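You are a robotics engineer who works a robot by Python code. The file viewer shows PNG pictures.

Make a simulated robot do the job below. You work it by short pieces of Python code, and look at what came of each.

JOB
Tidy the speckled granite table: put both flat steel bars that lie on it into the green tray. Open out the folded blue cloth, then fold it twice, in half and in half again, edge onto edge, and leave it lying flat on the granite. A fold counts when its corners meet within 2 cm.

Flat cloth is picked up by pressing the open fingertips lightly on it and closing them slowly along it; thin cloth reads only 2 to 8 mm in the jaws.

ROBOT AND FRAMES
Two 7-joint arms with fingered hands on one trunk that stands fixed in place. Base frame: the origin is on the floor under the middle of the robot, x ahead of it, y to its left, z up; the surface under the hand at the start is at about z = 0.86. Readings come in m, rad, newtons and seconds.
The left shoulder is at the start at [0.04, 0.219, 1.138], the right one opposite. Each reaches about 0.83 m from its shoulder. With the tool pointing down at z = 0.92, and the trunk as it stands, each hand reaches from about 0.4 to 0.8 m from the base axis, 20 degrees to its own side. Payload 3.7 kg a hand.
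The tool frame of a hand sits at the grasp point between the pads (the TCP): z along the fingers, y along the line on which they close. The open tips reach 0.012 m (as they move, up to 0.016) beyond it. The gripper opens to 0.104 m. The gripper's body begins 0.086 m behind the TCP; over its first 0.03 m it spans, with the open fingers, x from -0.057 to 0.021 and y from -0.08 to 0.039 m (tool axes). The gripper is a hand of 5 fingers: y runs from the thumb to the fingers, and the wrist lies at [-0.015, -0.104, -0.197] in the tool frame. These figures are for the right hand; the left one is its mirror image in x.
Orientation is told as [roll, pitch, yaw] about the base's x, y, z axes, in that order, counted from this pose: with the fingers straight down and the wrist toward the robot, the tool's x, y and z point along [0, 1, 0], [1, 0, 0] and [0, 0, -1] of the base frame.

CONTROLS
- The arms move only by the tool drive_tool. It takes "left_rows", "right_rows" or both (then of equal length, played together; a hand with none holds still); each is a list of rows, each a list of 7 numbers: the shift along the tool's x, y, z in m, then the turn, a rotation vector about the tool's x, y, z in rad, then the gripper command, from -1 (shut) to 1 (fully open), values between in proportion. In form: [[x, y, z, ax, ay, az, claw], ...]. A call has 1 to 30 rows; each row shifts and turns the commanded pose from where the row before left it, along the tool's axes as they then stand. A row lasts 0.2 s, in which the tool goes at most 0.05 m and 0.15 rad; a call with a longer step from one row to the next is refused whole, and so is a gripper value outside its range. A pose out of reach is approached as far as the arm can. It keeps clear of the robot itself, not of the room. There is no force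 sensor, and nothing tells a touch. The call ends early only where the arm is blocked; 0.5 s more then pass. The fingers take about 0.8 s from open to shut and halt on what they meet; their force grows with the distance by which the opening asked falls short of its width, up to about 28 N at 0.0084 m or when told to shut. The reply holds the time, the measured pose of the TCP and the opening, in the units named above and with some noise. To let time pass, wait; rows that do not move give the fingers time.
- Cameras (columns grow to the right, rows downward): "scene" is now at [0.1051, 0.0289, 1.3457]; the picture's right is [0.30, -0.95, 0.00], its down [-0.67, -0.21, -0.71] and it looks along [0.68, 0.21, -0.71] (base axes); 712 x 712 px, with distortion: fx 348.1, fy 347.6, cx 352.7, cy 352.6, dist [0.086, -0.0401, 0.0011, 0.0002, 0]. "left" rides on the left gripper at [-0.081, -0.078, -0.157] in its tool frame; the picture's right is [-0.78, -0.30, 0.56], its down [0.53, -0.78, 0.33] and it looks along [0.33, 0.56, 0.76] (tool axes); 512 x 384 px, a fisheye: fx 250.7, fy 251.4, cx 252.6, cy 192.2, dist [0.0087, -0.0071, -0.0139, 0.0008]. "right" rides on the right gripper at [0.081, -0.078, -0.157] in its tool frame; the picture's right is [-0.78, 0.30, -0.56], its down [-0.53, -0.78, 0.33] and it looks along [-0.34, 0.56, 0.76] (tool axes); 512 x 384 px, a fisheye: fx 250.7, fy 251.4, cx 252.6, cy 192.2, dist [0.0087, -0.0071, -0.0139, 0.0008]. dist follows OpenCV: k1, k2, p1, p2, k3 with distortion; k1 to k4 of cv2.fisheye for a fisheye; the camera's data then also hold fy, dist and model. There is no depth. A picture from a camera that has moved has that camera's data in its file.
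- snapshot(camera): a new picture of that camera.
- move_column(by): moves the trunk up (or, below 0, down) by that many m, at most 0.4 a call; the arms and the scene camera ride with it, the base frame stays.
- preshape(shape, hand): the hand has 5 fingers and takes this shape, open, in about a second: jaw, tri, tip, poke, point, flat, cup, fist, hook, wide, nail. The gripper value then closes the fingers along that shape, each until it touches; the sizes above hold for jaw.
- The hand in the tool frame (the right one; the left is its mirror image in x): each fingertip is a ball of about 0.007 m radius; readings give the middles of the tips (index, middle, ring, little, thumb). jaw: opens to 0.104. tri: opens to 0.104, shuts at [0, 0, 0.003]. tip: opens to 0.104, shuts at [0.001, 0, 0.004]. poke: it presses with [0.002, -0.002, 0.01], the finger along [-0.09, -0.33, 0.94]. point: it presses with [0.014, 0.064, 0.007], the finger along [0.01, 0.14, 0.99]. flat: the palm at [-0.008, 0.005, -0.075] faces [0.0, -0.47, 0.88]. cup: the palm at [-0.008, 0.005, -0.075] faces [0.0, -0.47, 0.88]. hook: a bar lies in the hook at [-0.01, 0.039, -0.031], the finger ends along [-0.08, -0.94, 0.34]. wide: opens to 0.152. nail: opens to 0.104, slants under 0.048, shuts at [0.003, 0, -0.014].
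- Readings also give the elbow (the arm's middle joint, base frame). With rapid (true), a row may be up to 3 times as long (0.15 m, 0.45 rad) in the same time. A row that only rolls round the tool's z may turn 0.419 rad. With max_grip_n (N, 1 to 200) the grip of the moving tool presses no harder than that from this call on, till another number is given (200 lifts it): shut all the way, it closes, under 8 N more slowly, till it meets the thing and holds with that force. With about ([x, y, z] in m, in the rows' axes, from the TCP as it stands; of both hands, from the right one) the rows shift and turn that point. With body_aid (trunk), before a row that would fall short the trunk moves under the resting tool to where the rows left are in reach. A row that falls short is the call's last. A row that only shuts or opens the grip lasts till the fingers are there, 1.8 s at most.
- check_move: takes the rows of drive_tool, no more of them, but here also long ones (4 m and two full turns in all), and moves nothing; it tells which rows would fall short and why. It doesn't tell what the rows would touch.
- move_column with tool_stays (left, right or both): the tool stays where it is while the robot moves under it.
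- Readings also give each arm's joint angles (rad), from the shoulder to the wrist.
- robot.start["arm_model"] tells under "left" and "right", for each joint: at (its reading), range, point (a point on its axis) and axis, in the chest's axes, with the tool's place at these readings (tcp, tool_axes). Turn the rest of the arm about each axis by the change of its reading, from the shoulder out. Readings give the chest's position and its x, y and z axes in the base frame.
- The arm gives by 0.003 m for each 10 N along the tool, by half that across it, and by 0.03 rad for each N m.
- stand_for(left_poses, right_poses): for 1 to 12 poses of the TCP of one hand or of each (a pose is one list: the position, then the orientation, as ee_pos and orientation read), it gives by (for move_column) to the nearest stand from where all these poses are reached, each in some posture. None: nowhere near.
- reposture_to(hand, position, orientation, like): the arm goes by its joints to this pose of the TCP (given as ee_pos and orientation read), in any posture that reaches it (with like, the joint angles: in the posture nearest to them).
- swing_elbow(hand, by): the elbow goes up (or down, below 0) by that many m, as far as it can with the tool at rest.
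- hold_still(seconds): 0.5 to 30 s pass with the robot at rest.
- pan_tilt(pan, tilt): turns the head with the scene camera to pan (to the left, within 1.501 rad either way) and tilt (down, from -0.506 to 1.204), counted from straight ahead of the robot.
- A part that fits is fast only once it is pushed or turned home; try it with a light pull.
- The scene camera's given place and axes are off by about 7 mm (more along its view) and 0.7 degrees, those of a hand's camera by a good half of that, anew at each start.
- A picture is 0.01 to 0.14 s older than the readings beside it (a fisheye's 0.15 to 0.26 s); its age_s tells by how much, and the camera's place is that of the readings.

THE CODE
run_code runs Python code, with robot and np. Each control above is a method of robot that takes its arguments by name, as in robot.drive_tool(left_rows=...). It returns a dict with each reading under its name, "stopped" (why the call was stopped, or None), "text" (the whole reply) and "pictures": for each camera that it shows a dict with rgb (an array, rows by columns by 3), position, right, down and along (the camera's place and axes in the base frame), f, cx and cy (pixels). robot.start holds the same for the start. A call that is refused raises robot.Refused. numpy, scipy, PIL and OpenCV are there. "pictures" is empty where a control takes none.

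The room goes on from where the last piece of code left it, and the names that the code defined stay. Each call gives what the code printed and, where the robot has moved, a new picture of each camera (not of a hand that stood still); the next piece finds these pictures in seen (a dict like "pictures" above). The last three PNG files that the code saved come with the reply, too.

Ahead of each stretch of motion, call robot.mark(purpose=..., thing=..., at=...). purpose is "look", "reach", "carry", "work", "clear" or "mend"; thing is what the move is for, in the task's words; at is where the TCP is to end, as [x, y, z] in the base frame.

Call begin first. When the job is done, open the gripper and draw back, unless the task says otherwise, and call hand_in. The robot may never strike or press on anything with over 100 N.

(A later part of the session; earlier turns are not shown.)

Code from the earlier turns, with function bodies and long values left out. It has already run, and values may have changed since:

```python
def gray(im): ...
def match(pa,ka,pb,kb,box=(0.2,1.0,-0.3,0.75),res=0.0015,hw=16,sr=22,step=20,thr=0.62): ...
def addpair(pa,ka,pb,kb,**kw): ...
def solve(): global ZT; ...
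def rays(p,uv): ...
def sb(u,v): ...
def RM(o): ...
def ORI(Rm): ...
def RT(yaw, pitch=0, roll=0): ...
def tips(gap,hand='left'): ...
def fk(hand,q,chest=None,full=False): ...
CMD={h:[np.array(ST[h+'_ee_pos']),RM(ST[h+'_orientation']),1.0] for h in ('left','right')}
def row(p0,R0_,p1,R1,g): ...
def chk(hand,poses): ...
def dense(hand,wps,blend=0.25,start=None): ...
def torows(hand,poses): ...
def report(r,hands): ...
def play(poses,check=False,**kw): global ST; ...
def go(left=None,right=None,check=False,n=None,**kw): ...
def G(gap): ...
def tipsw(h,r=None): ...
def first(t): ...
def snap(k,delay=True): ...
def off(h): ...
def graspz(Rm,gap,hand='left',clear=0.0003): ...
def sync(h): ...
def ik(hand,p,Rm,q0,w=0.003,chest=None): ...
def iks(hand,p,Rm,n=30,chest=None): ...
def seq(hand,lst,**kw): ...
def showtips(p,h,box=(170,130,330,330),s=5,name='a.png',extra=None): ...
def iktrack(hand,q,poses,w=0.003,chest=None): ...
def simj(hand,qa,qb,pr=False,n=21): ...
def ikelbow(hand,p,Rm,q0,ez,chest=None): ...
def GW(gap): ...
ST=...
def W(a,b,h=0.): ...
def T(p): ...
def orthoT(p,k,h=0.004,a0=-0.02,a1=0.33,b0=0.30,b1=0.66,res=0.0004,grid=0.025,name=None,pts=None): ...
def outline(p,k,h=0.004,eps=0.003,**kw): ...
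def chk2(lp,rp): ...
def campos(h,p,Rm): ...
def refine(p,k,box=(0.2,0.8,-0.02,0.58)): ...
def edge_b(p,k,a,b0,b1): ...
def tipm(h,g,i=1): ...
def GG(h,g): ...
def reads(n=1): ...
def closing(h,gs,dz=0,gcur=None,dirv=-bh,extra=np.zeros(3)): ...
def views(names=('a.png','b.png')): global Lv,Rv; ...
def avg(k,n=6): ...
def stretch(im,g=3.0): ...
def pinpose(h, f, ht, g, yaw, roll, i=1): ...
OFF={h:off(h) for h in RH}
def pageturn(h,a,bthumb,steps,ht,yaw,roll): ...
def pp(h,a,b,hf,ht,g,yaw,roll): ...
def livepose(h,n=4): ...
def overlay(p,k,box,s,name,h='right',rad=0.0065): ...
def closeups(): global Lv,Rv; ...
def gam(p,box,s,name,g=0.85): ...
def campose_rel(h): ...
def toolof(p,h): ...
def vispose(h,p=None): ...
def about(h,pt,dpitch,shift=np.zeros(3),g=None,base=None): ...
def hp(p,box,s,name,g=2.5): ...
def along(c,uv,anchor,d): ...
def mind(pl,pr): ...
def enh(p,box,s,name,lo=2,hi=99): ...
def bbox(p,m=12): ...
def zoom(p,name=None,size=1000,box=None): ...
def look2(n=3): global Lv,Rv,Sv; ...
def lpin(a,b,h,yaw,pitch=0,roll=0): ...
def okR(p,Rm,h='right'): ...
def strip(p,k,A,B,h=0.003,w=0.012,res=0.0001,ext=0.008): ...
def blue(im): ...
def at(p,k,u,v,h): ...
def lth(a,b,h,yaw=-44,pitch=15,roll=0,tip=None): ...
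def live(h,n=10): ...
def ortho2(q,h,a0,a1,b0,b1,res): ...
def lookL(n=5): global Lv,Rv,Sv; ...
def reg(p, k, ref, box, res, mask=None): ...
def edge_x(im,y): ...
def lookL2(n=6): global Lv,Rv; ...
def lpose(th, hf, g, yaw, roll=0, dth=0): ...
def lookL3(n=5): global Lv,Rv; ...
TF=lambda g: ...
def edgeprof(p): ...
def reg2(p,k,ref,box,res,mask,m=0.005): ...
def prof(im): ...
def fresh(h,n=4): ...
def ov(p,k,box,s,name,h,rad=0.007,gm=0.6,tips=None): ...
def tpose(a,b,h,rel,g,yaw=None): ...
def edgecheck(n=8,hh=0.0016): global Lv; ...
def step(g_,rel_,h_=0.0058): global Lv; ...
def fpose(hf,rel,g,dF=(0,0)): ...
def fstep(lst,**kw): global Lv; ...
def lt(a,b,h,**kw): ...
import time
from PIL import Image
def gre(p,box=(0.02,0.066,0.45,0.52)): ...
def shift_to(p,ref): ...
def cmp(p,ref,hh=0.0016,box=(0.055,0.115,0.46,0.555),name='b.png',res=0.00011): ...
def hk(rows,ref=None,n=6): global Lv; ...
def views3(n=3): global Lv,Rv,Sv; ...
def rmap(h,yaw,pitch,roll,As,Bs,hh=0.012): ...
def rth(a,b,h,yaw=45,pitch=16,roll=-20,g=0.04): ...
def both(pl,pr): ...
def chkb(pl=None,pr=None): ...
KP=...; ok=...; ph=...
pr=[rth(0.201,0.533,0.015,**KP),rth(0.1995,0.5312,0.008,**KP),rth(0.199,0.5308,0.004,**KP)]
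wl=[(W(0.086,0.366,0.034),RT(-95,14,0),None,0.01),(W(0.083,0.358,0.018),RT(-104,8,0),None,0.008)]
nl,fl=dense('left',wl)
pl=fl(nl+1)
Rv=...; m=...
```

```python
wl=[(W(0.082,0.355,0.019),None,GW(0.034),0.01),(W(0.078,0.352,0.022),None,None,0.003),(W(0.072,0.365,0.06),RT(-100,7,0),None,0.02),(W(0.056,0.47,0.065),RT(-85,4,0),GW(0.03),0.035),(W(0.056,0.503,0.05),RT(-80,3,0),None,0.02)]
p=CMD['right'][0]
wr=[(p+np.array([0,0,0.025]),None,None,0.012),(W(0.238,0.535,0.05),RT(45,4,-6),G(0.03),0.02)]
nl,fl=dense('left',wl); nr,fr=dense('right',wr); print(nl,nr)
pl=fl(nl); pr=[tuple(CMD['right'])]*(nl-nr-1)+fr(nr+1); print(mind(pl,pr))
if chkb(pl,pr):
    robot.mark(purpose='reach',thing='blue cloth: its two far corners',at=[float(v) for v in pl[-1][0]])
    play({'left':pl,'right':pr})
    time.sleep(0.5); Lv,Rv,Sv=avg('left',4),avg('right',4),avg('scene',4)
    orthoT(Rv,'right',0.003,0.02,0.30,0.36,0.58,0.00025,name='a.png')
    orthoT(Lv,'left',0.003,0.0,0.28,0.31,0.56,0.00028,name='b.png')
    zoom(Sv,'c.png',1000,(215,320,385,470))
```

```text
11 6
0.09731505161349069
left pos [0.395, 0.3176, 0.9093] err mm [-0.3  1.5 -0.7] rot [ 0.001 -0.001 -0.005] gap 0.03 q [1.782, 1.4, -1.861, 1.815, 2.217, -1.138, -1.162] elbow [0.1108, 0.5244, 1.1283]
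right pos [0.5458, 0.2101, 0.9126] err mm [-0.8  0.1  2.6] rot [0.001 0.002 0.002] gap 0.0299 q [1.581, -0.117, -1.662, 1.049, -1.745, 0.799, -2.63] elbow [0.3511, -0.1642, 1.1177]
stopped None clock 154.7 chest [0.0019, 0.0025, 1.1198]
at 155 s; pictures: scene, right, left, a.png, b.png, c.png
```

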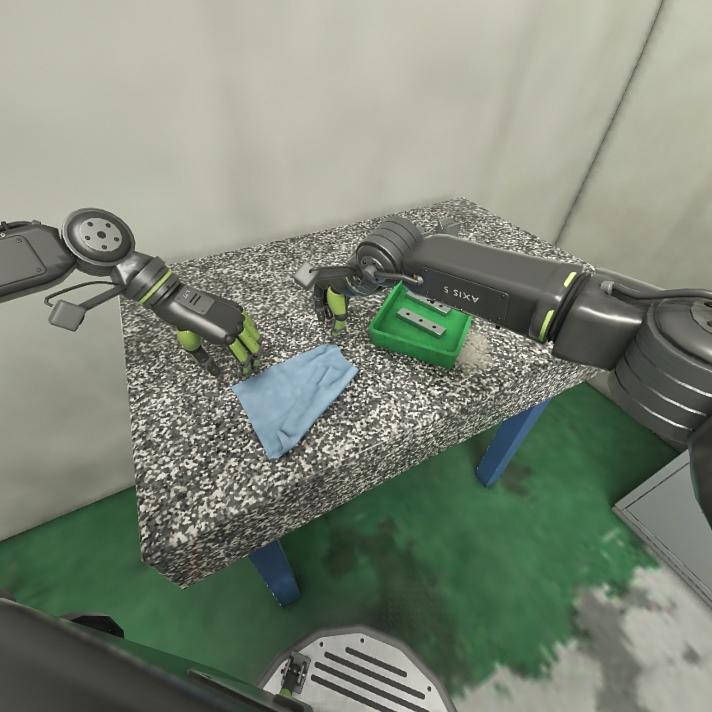

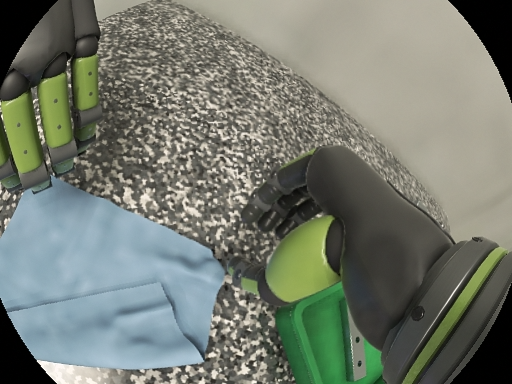

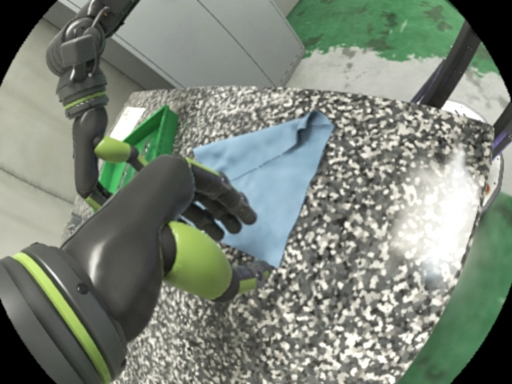

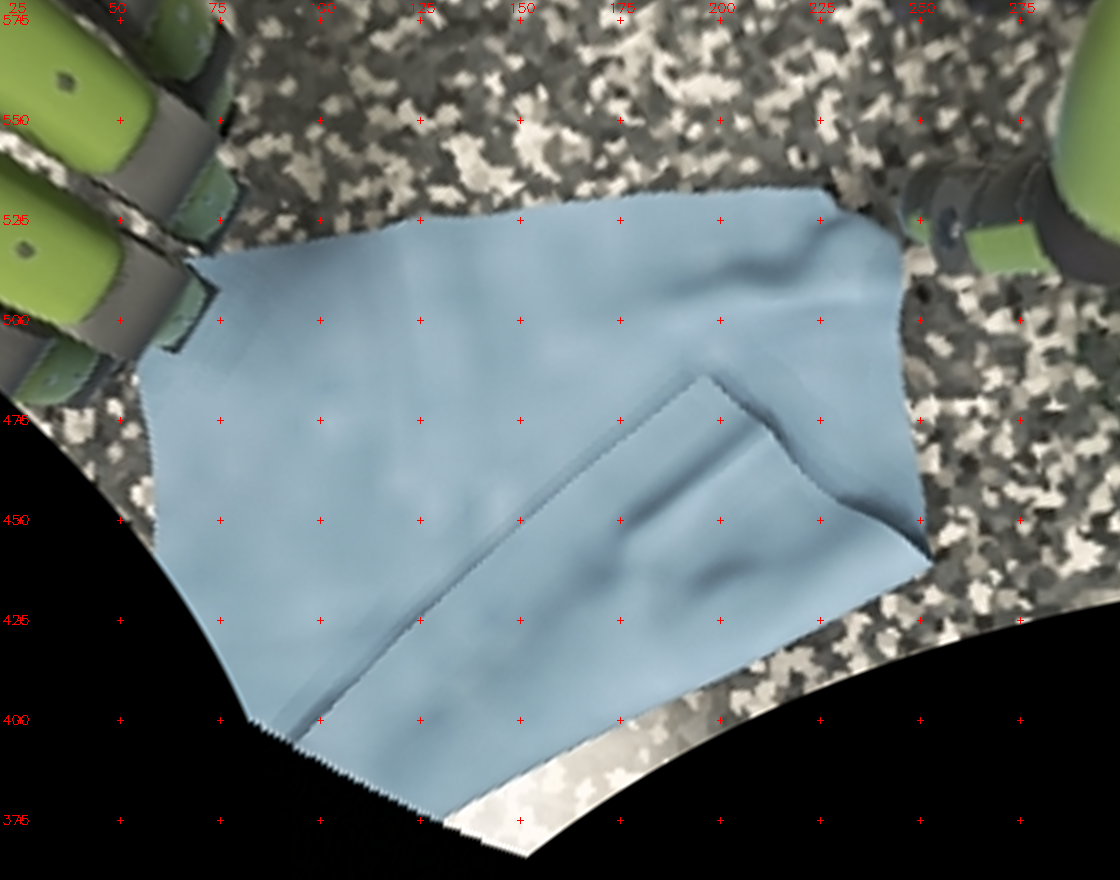

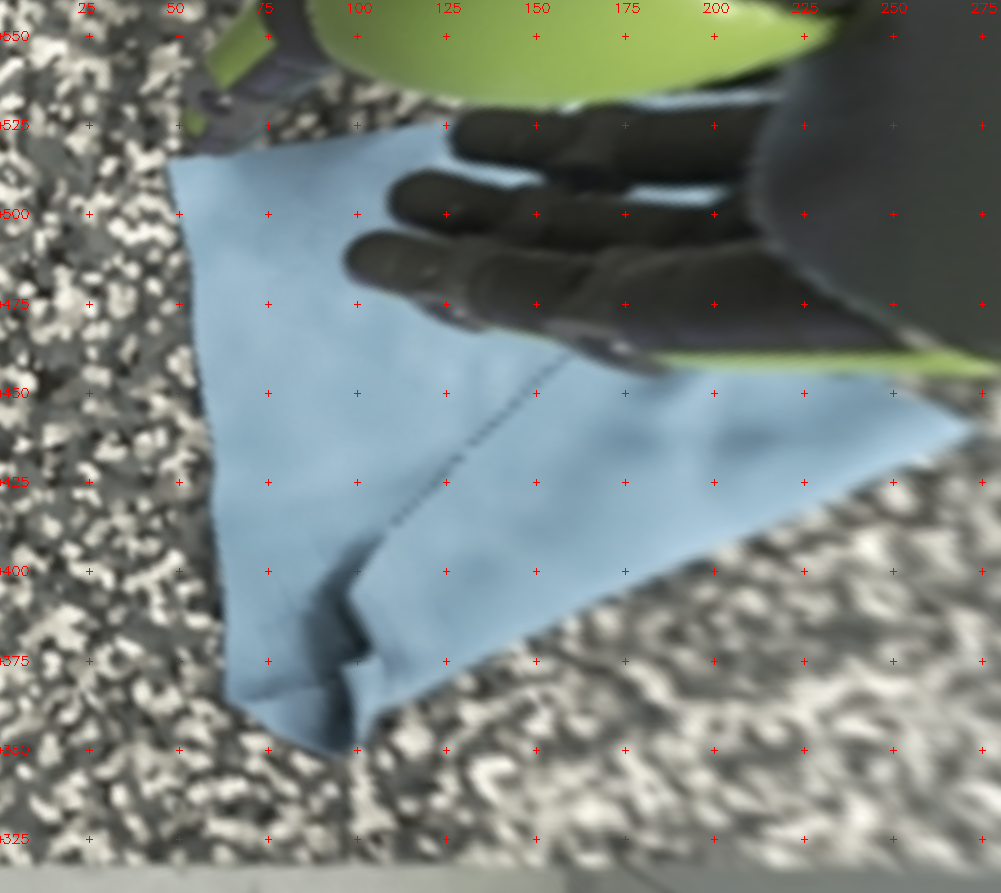

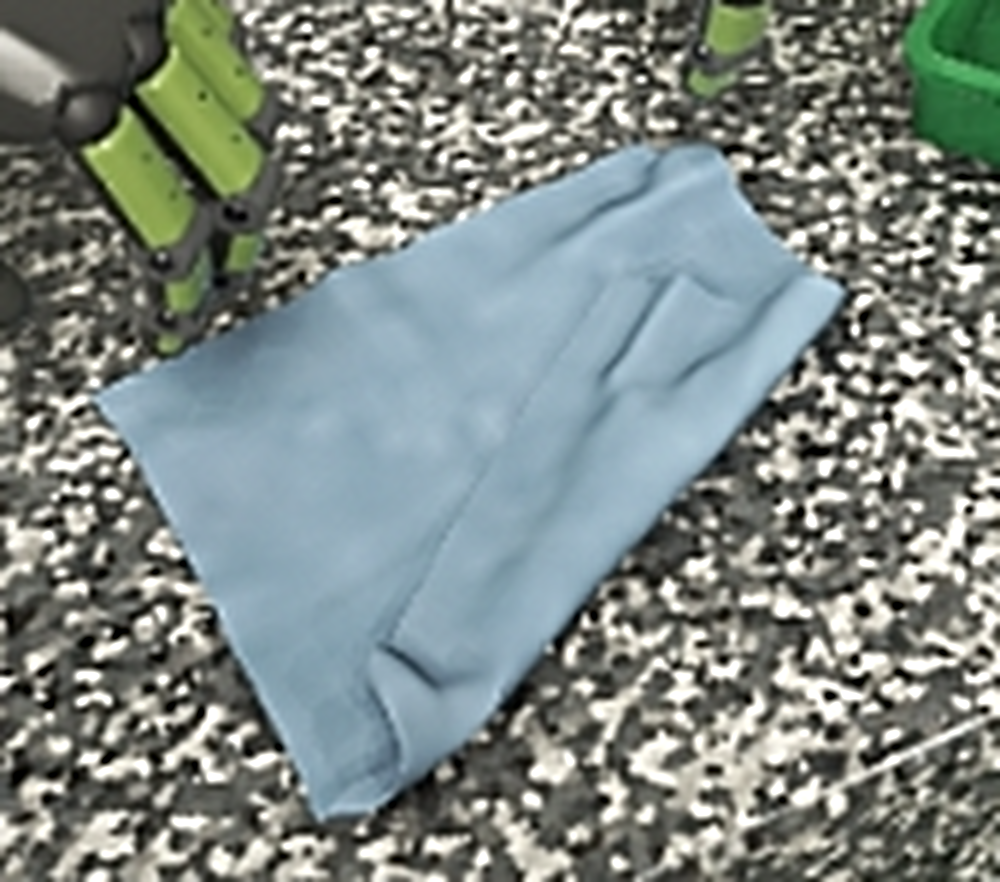

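```python
Lv,Rv,Sv=avg('left',10),avg('right',12),avg('scene',8)
def con(im,lo=70,k=2.0): return np.clip((im.astype(np.float32)-lo)*k,0,255).astype(np.uint8)
Image.fromarray(con(zoom(Rv,None,1100,(135,228,240,333)),75,2.2)).save('a.png')
Image.fromarray(con(zoom(Lv,None,900,(280,100,345,165)),50,1.7)).save('b.png')
Image.fromarray(np.hstack([con(zoom(Sv,None,650,(300,335,360,395)),90,2.2),con(zoom(Sv,None,650,(255,415,305,465)),90,2.2)])).save('c.png')
```

```text
at 155 s; pictures: a.png, b.png, c.png
```

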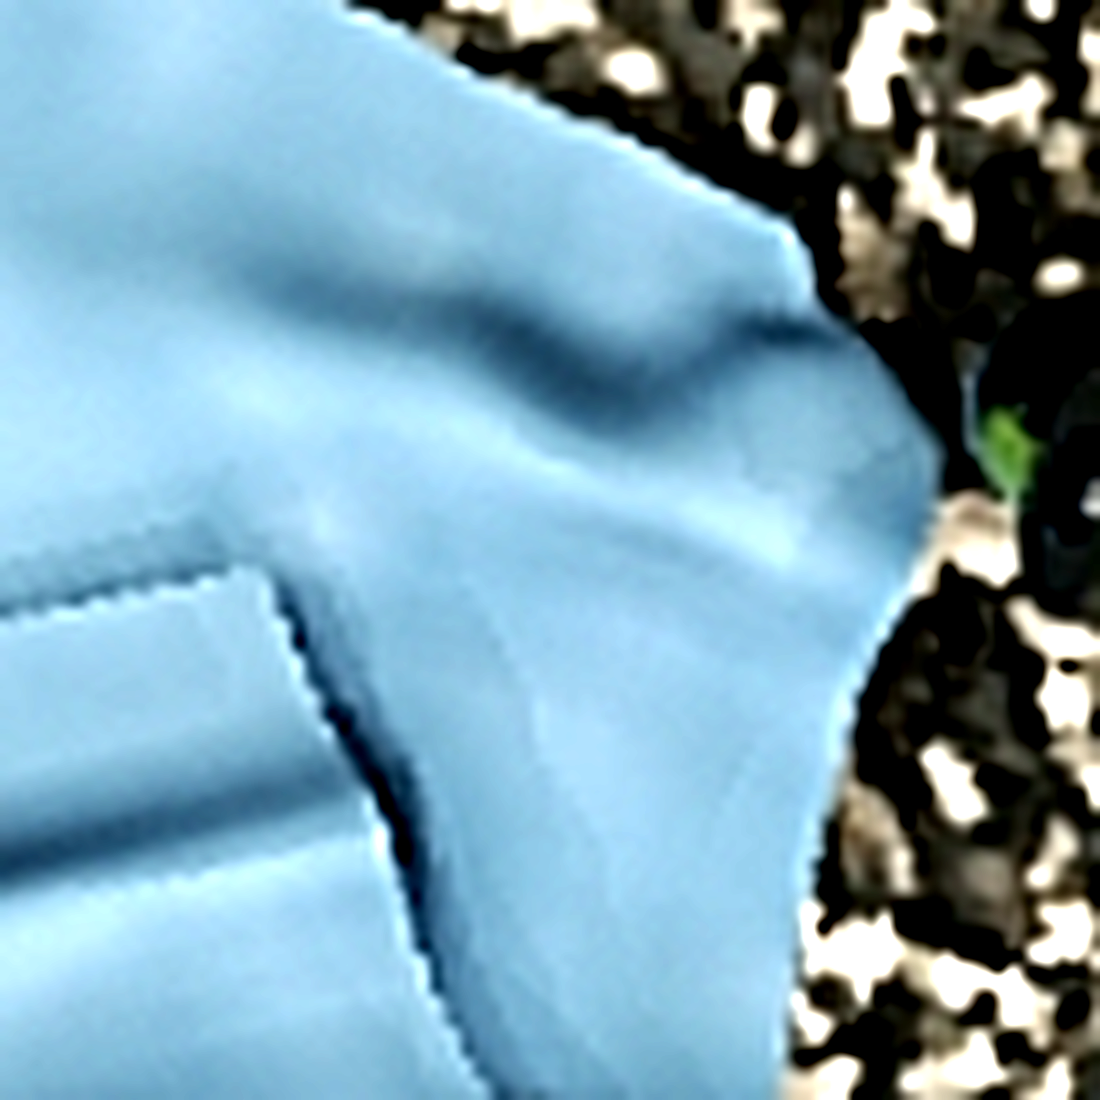

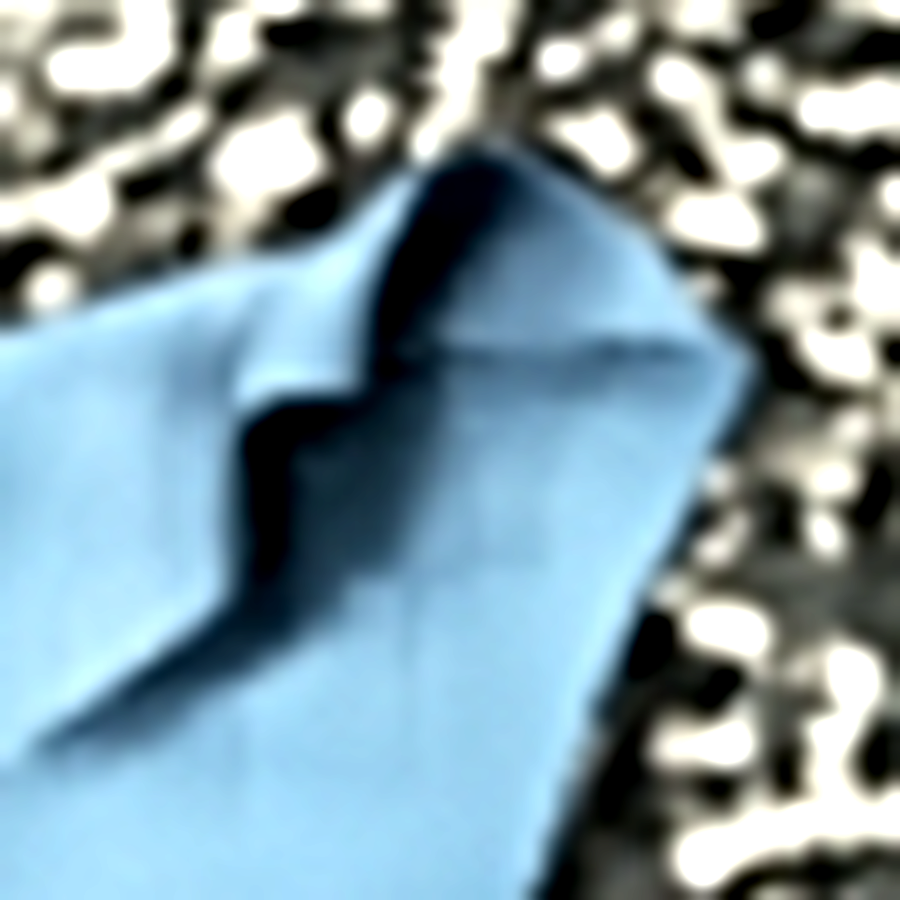

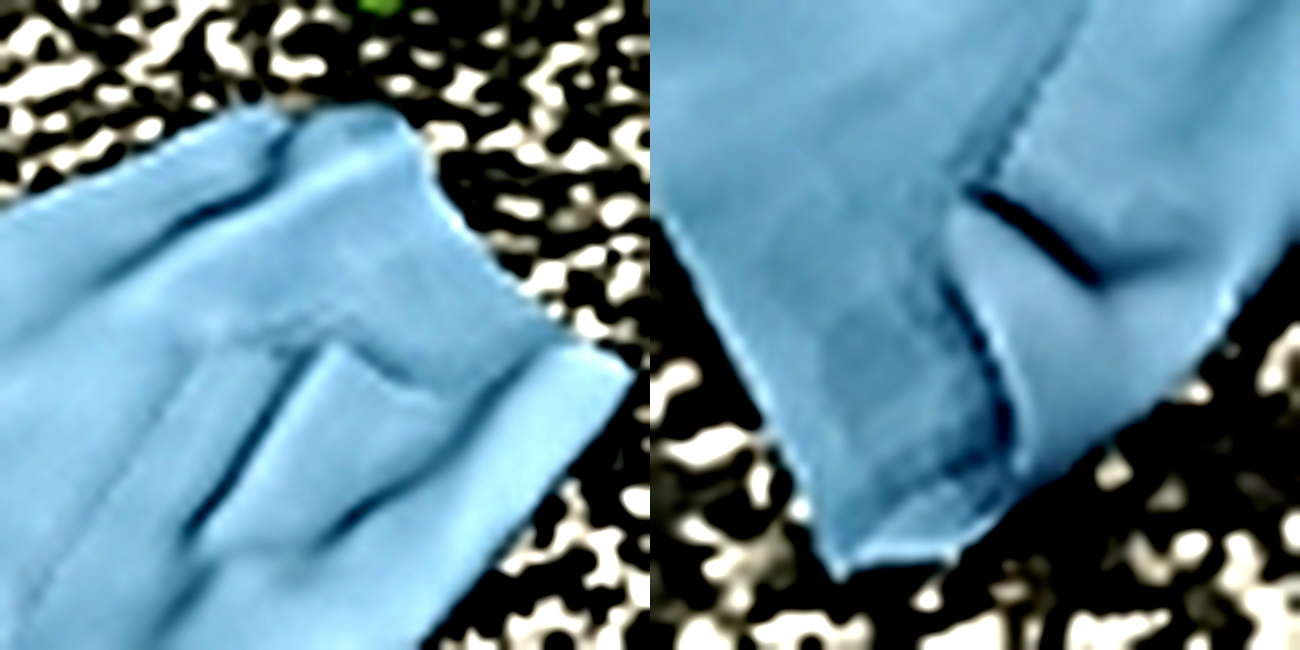

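```python
def pinch_pose(h,a,b,yaw,g,hf=0.0064,pitch=-2,roll=0):
    # TCP over (a,b); finger tip centres at height hf
    Rm=RT(yaw,pitch,roll); t=(tipm(h,g,0)+tipm(h,g,1))/2
    z=hf-(Rm@t)[2]
    return W(a,b,z)-OFF[h],Rm
def closing(h,p,Rm,g0,g1=0.001,n=4):
    return [(p,Rm,GG(h,g0+(g1-g0)*(i+1)/n)) for i in range(n)]
print(GG('left',0.02),GW(0.02),GG('right',0.02),G(0.02))
pL,RL=pinch_pose('left',0.0648,0.5015,-83,0.02); pR,RR=pinch_pose('right',0.205,0.5115,45,0.02)
up=np.array([0,0,1.0])
wl=[(pL+0.014*up,RL,GW(0.02),0.015),(pL,RL,None,0.006)]; wr=[(pR+0.014*up,RR,G(0.02),0.015),(pR,RR,None,0.006)]
nl,fl=dense('left',wl); nr,fr=dense('right',wr); n=max(nl,nr); pl,pr=fl(n),fr(n)
# opening steps of at least 3.5 mm
def stepg(h,rows,g_from,g_to,k0=0,step=0.005):
    out=[]; g=g_from
    for i,(p,Rm,_) in enumerate(rows):
        if i>=k0 and abs(g-g_to)>1e-6: g=g_to if abs(g-g_to)<step+0.0035 else g+np.sign(g_to-g)*step
        out.append((p,Rm,GG(h,g)))
    return out
pl=stepg('left',pl,0.03,0.02); pr=stepg('right',pr,0.03,0.02); print(n,mind(pl,pr))
if chkb(pl,pr):
    robot.mark(purpose='reach',thing='blue cloth: its two far corners',at=[float(v) for v in pL])
    play({'left':pl,'right':pr},max_grip_n=10)
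    mL,s,Lv=fresh('left',4); mR,s,Rv=live('right',4); print(np.round(mL[[0,1,4]],1),np.round(mR[[0,1,4]],1))
    orthoT(Rv,'right',0.002,0.15,0.27,0.46,0.56,0.00014,grid=0.01,name='a.png',pts=mR[[0,1,4]]/1000)
    orthoT(Lv,'left',0.002,0.02,0.12,0.46,0.55,0.00012,grid=0.01,name='b.png',pts=mL[[0,1,4]]/1000)
```

```text
-0.736842105263158 -0.736842105263158 -0.6153846153846154 -0.6153846153846154
7 0.10014825985246945
left pos [0.3987, 0.3085, 0.8715] err mm [-0.8  0.9  1.4] rot [-0.005 -0.004 -0.   ] gap 0.0214 q [1.691, 1.321, -1.89, 1.812, 2.119, -1.058, -1.169] elbow [0.1387, 0.523, 1.1344]
right pos [0.5051, 0.2175, 0.8717] err mm [-1.3  1.3  2.7] rot [ 0.011 -0.008 -0.003] gap 0.0194 q [1.48, -0.178, -1.637, 1.119, -1.99, 0.956, -2.494] elbow [0.3475, -0.1436, 1.0982]
stopped None clock 156.6 chest [0.0014, 0.0027, 1.129]
[[ 73.8 487.6   8.5]
 [ 84.8 499.7   7.6]
 [ 50.1 512.8   9.8]] [[199.3 527.4   8.9]
 [215.  527.6   8.2]
 [204.1 493.   10.1]]
at 157 s; pictures: scene, right, left, a.png, b.png
```

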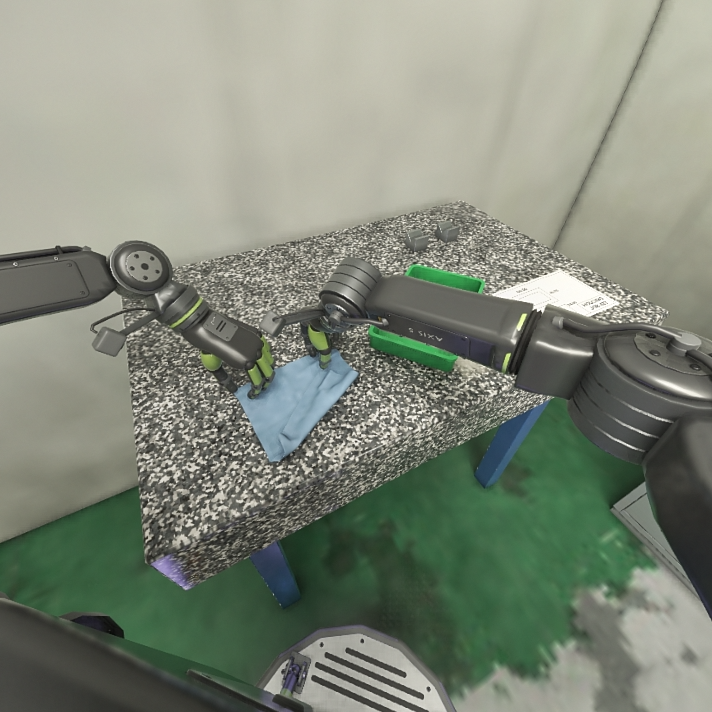

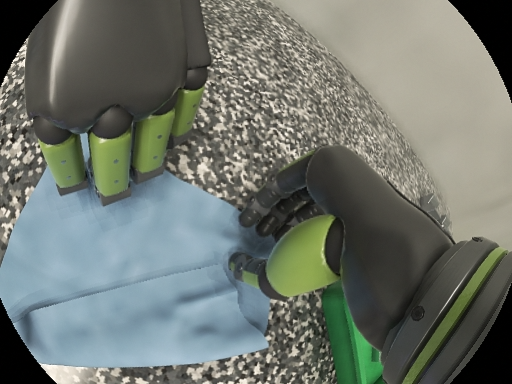

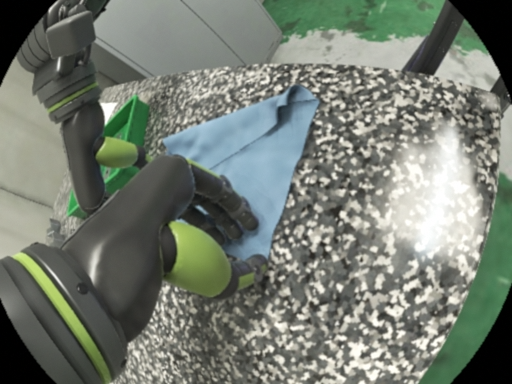

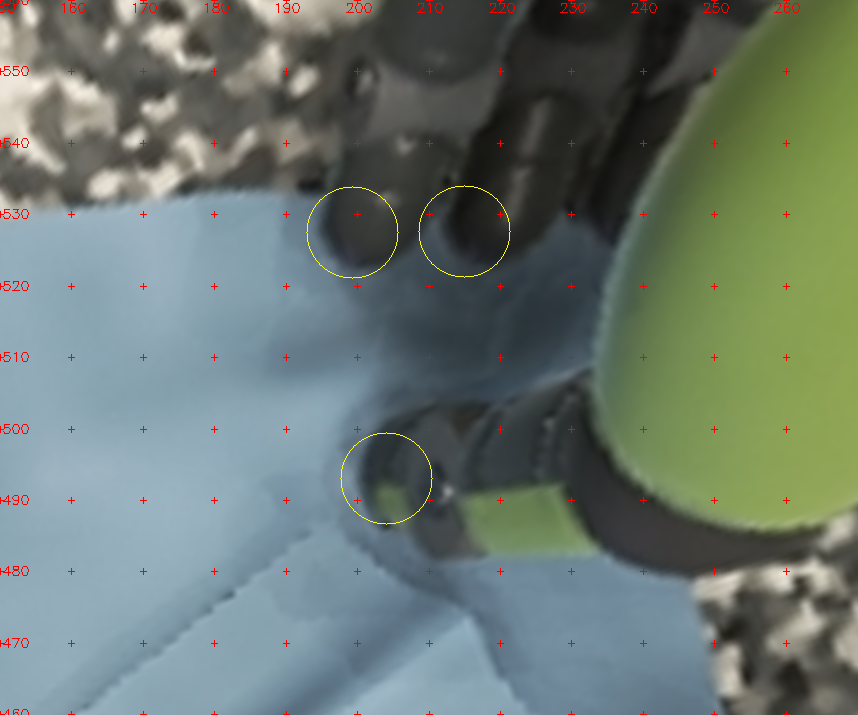

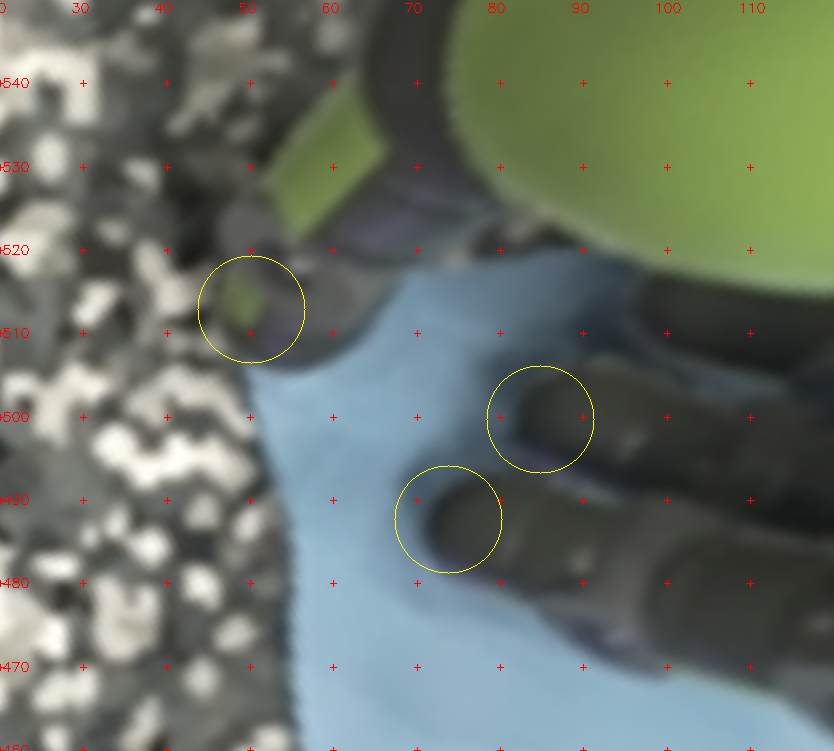

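```python
def nip(h):
    t=np.array(ST[h+'_fingertips']); return np.round([np.linalg.norm(t[i]-t[4])*1000-13.4 for i in (0,1)],1)
def pinchview(n=4):
    global Lv,Rv
    mL,s,Lv=fresh('left',n); mR,s,Rv=live('right',n)
    print('clearance L',nip('left'),'R',nip('right'),'tips h',np.round(mL[[0,1,4],2],1),np.round(mR[[0,1,4],2],1))
    f=lambda im: np.clip(255*(im/255.)**0.7,0,255).astype(np.uint8)
    Image.fromarray(np.hstack([f(zoom(Lv,None,640,(215,195,315,295))),f(zoom(Rv,None,640,(195,195,295,295)))])).save('a.png')
robot.mark(purpose='reach',thing='blue cloth: pinch its far corners',at=[float(v) for v in pL])
play({'left':closing('left',pL,RL,0.02),'right':closing('right',pR,RR,0.02)})
pinchview()
Sv=avg('scene',3); zoom(Sv,'c.png',1000,(215,320,385,470));
```

```text
left pos [0.3992, 0.3083, 0.8719] err mm [-0.3  0.7  1.8] rot [ 0.004 -0.002  0.002] gap 0.0 q [1.695, 1.318, -1.89, 1.812, 2.114, -1.061, -1.161] elbow [0.1377, 0.5199, 1.1345]
right pos [0.5053, 0.2145, 0.8715] err mm [-1.1 -1.7  2.5] rot [ 0.008 -0.004 -0.001] gap 0.0086 q [1.478, -0.178, -1.639, 1.117, -1.988, 0.956, -2.494] elbow [0.3481, -0.1427, 1.1028]
stopped None clock 158.9 chest [0.0016, 0.0026, 1.129]
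clearance L [ 0.5 -0.9] R [-5.   3.1] tips h [8.2 8.2 7.4] [10.5  9.5 12.1]
at 159 s; pictures: scene, right, left, a.png, c.png
```

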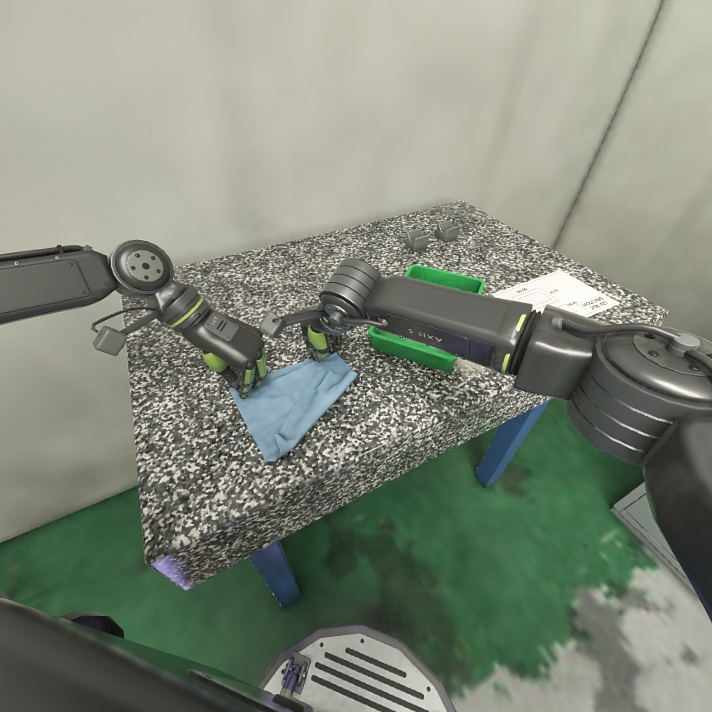

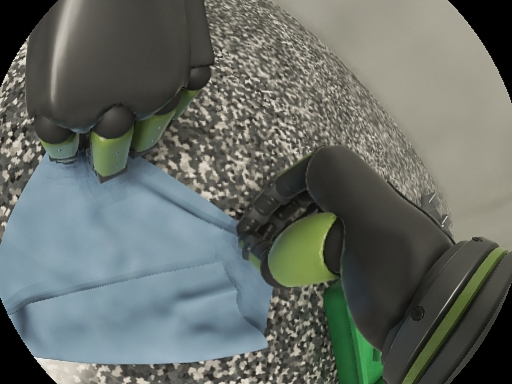

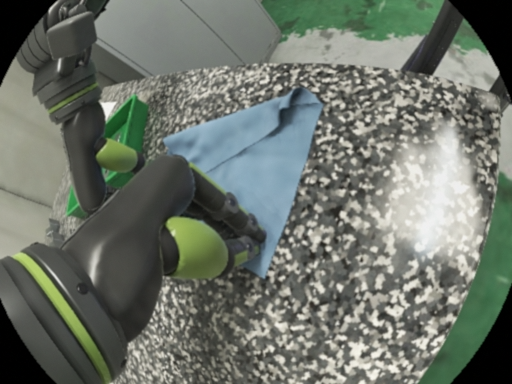

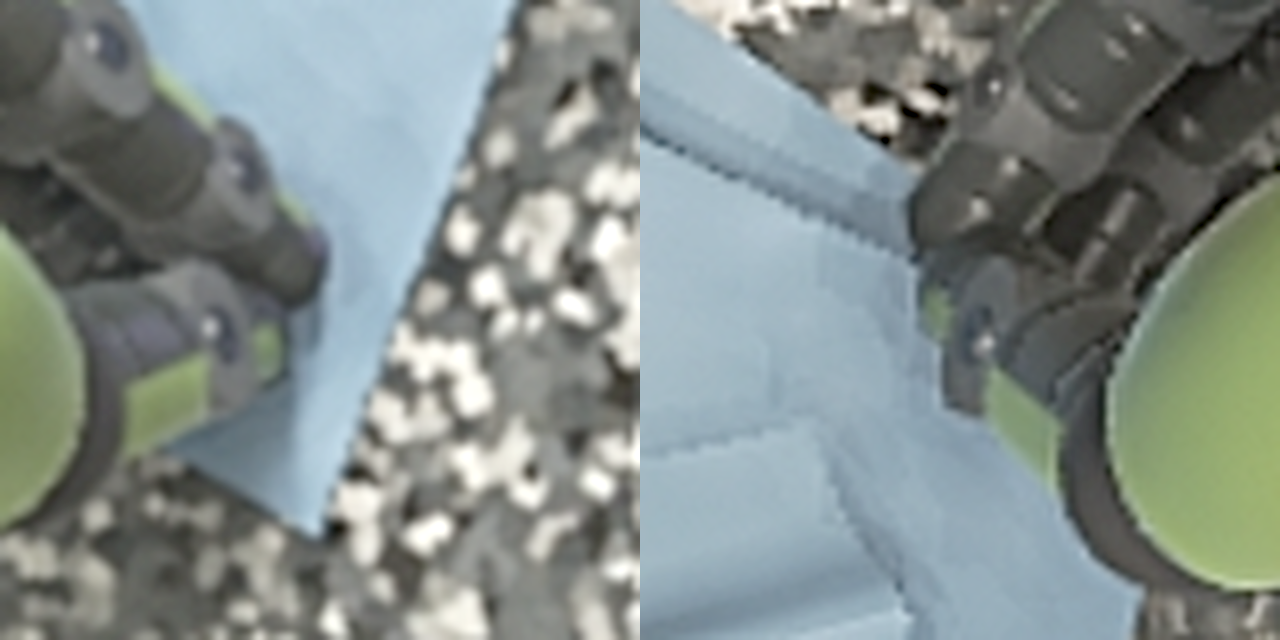

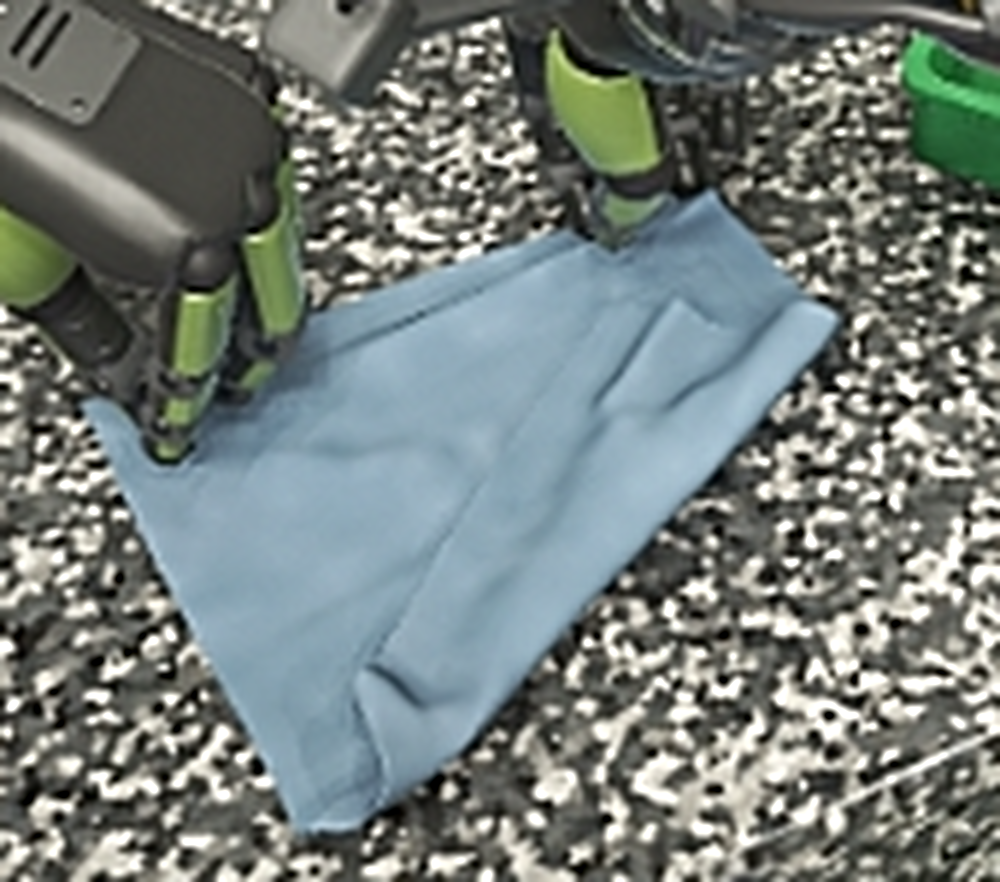

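```python
print(np.round(ST['left_fingertips'],4)); print(np.round(ST['right_fingertips'],4))
mL,s,Lv=fresh('left',6); mR,s,Rv=live('right',8); print(np.round(mL,1),np.round(mR,1))
orthoT(Rv,'right',0.002,0.10,0.27,0.44,0.56,0.00016,grid=0.01,name='a.png',pts=mR[[0,1,4]]/1000)
orthoT(Lv,'left',0.002,0.02,0.12,0.46,0.55,0.00012,grid=0.01,name='b.png',pts=mL[[0,1,4]]/1000)
Sv=avg('scene',8); Image.fromarray(con(zoom(Sv,None,1000,(285,335,360,395)),40,1.5)).save('c.png')
```

```text
[[-0.0074  0.0047  0.0039]
 [ 0.0104  0.0023  0.004 ]
 [ 0.0278 -0.001   0.    ]
 [ 0.0424  0.0021 -0.0121]
 [ 0.0012 -0.0061  0.0052]]
[[ 0.0057  0.0067  0.0013]
 [-0.0113  0.0092  0.0022]
 [-0.0273  0.0062  0.0004]
 [-0.0415  0.0083 -0.0118]
 [ 0.0018 -0.0006 -0.0001]]
[[ 62.5 491.7   8.2]
 [ 71.6 507.2   8.2]
 [ 79.8 522.9  12.4]
 [ 91.6 532.1  24.4]
 [ 59.2 505.2   7.4]] [[198.8 516.9  10.5]
 [215.8 519.3   9.5]
 [231.8 516.3  11.3]
 [246.1 518.6  23.4]
 [202.7 509.6  12.1]]
at 159 s; pictures: a.png, b.png, c.png
```

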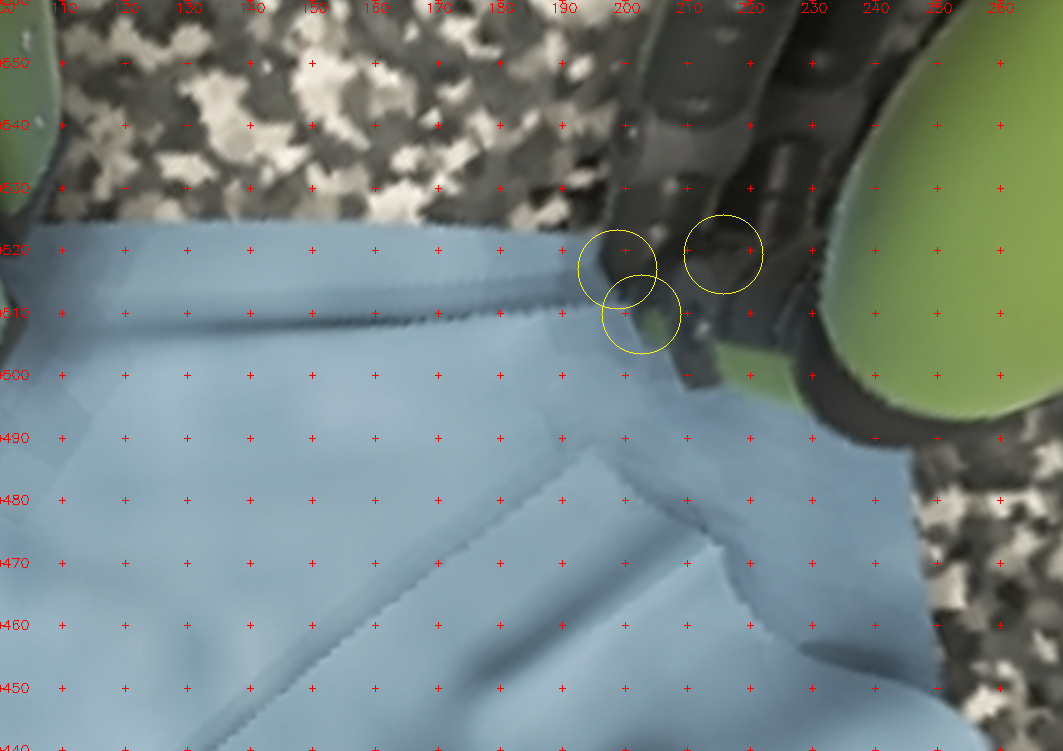

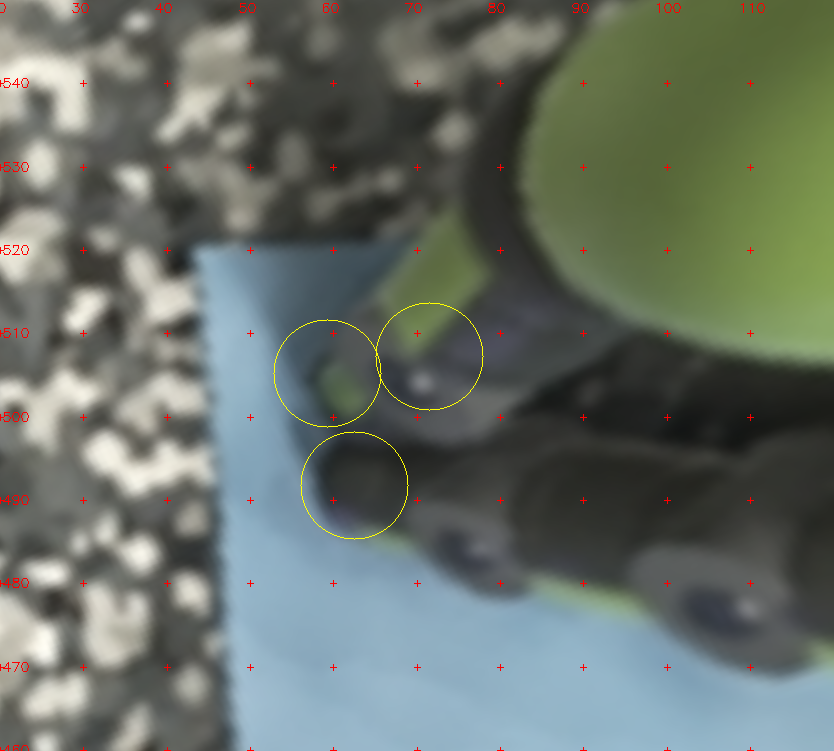

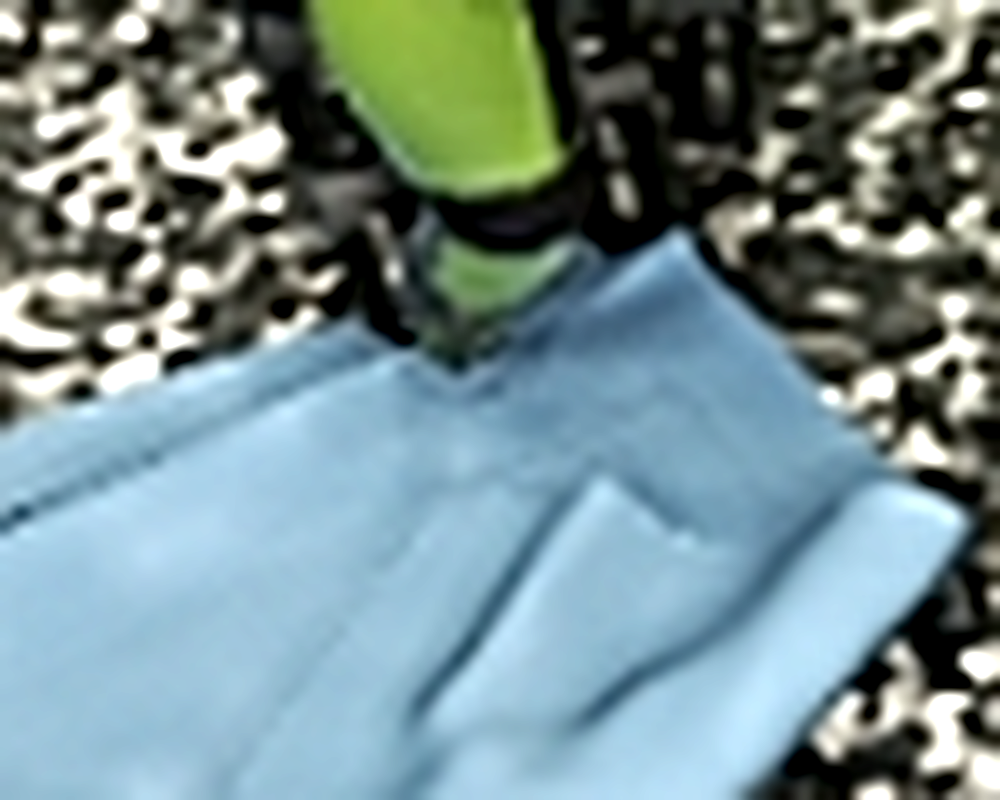

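```python
pL,RL=pinch_pose('left',0.0620,0.5035,-86,0.024,hf=0.0056,pitch=2)
pl=[(CMD['left'][0]+0.005*up,CMD['left'][1],GW(0.001)),(pL+0.011*up,RL,GW(0.012)),(pL+0.012*up,RL,GW(0.024))]
p,Rm,g=CMD['right']; pr=[(p+0.004*up*(i+1),Rm,g) for i in range(3)]
robot.mark(purpose='mend',thing='blue cloth: grip the far corners anew',at=[float(v) for v in pl[-1][0]])
play({'left':pl,'right':pr})
pinchview(); print(np.round(ST['right_fingertips'],4))
Sv=avg('scene',3); zoom(Sv,'c.png',1000,(215,320,385,470));
```

```text
left pos [0.3985, 0.3107, 0.8814] err mm [-0.5 -0.3  1.3] rot [ 0.003 -0.001 -0.006] gap 0.0211 q [1.672, 1.325, -1.88, 1.759, 2.22, -1.094, -1.309] elbow [0.1324, 0.5214, 1.1416]
right pos [0.5055, 0.2156, 0.8835] err mm [-0.9 -0.6  2.5] rot [ 0.004 -0.001 -0.003] gap 0.002 q [1.489, -0.18, -1.632, 1.115, -1.976, 0.969, -2.499] elbow [0.3488, -0.1434, 1.1082]
stopped None clock 160.5 chest [0.0025, 0.0025, 1.135]
clearance L [26.2 26.5] R [-0.2  2.5] tips h [18.7 18.3 17.7] [19.8 20.  21.1]
[[ 0.0058  0.0078  0.0034]
 [-0.0109  0.0075  0.0031]
 [-0.0277  0.003  -0.0008]
 [-0.0425  0.005  -0.012 ]
 [ 0.     -0.004   0.0024]]
at 160 s; pictures: scene, right, left, a.png, c.png
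```

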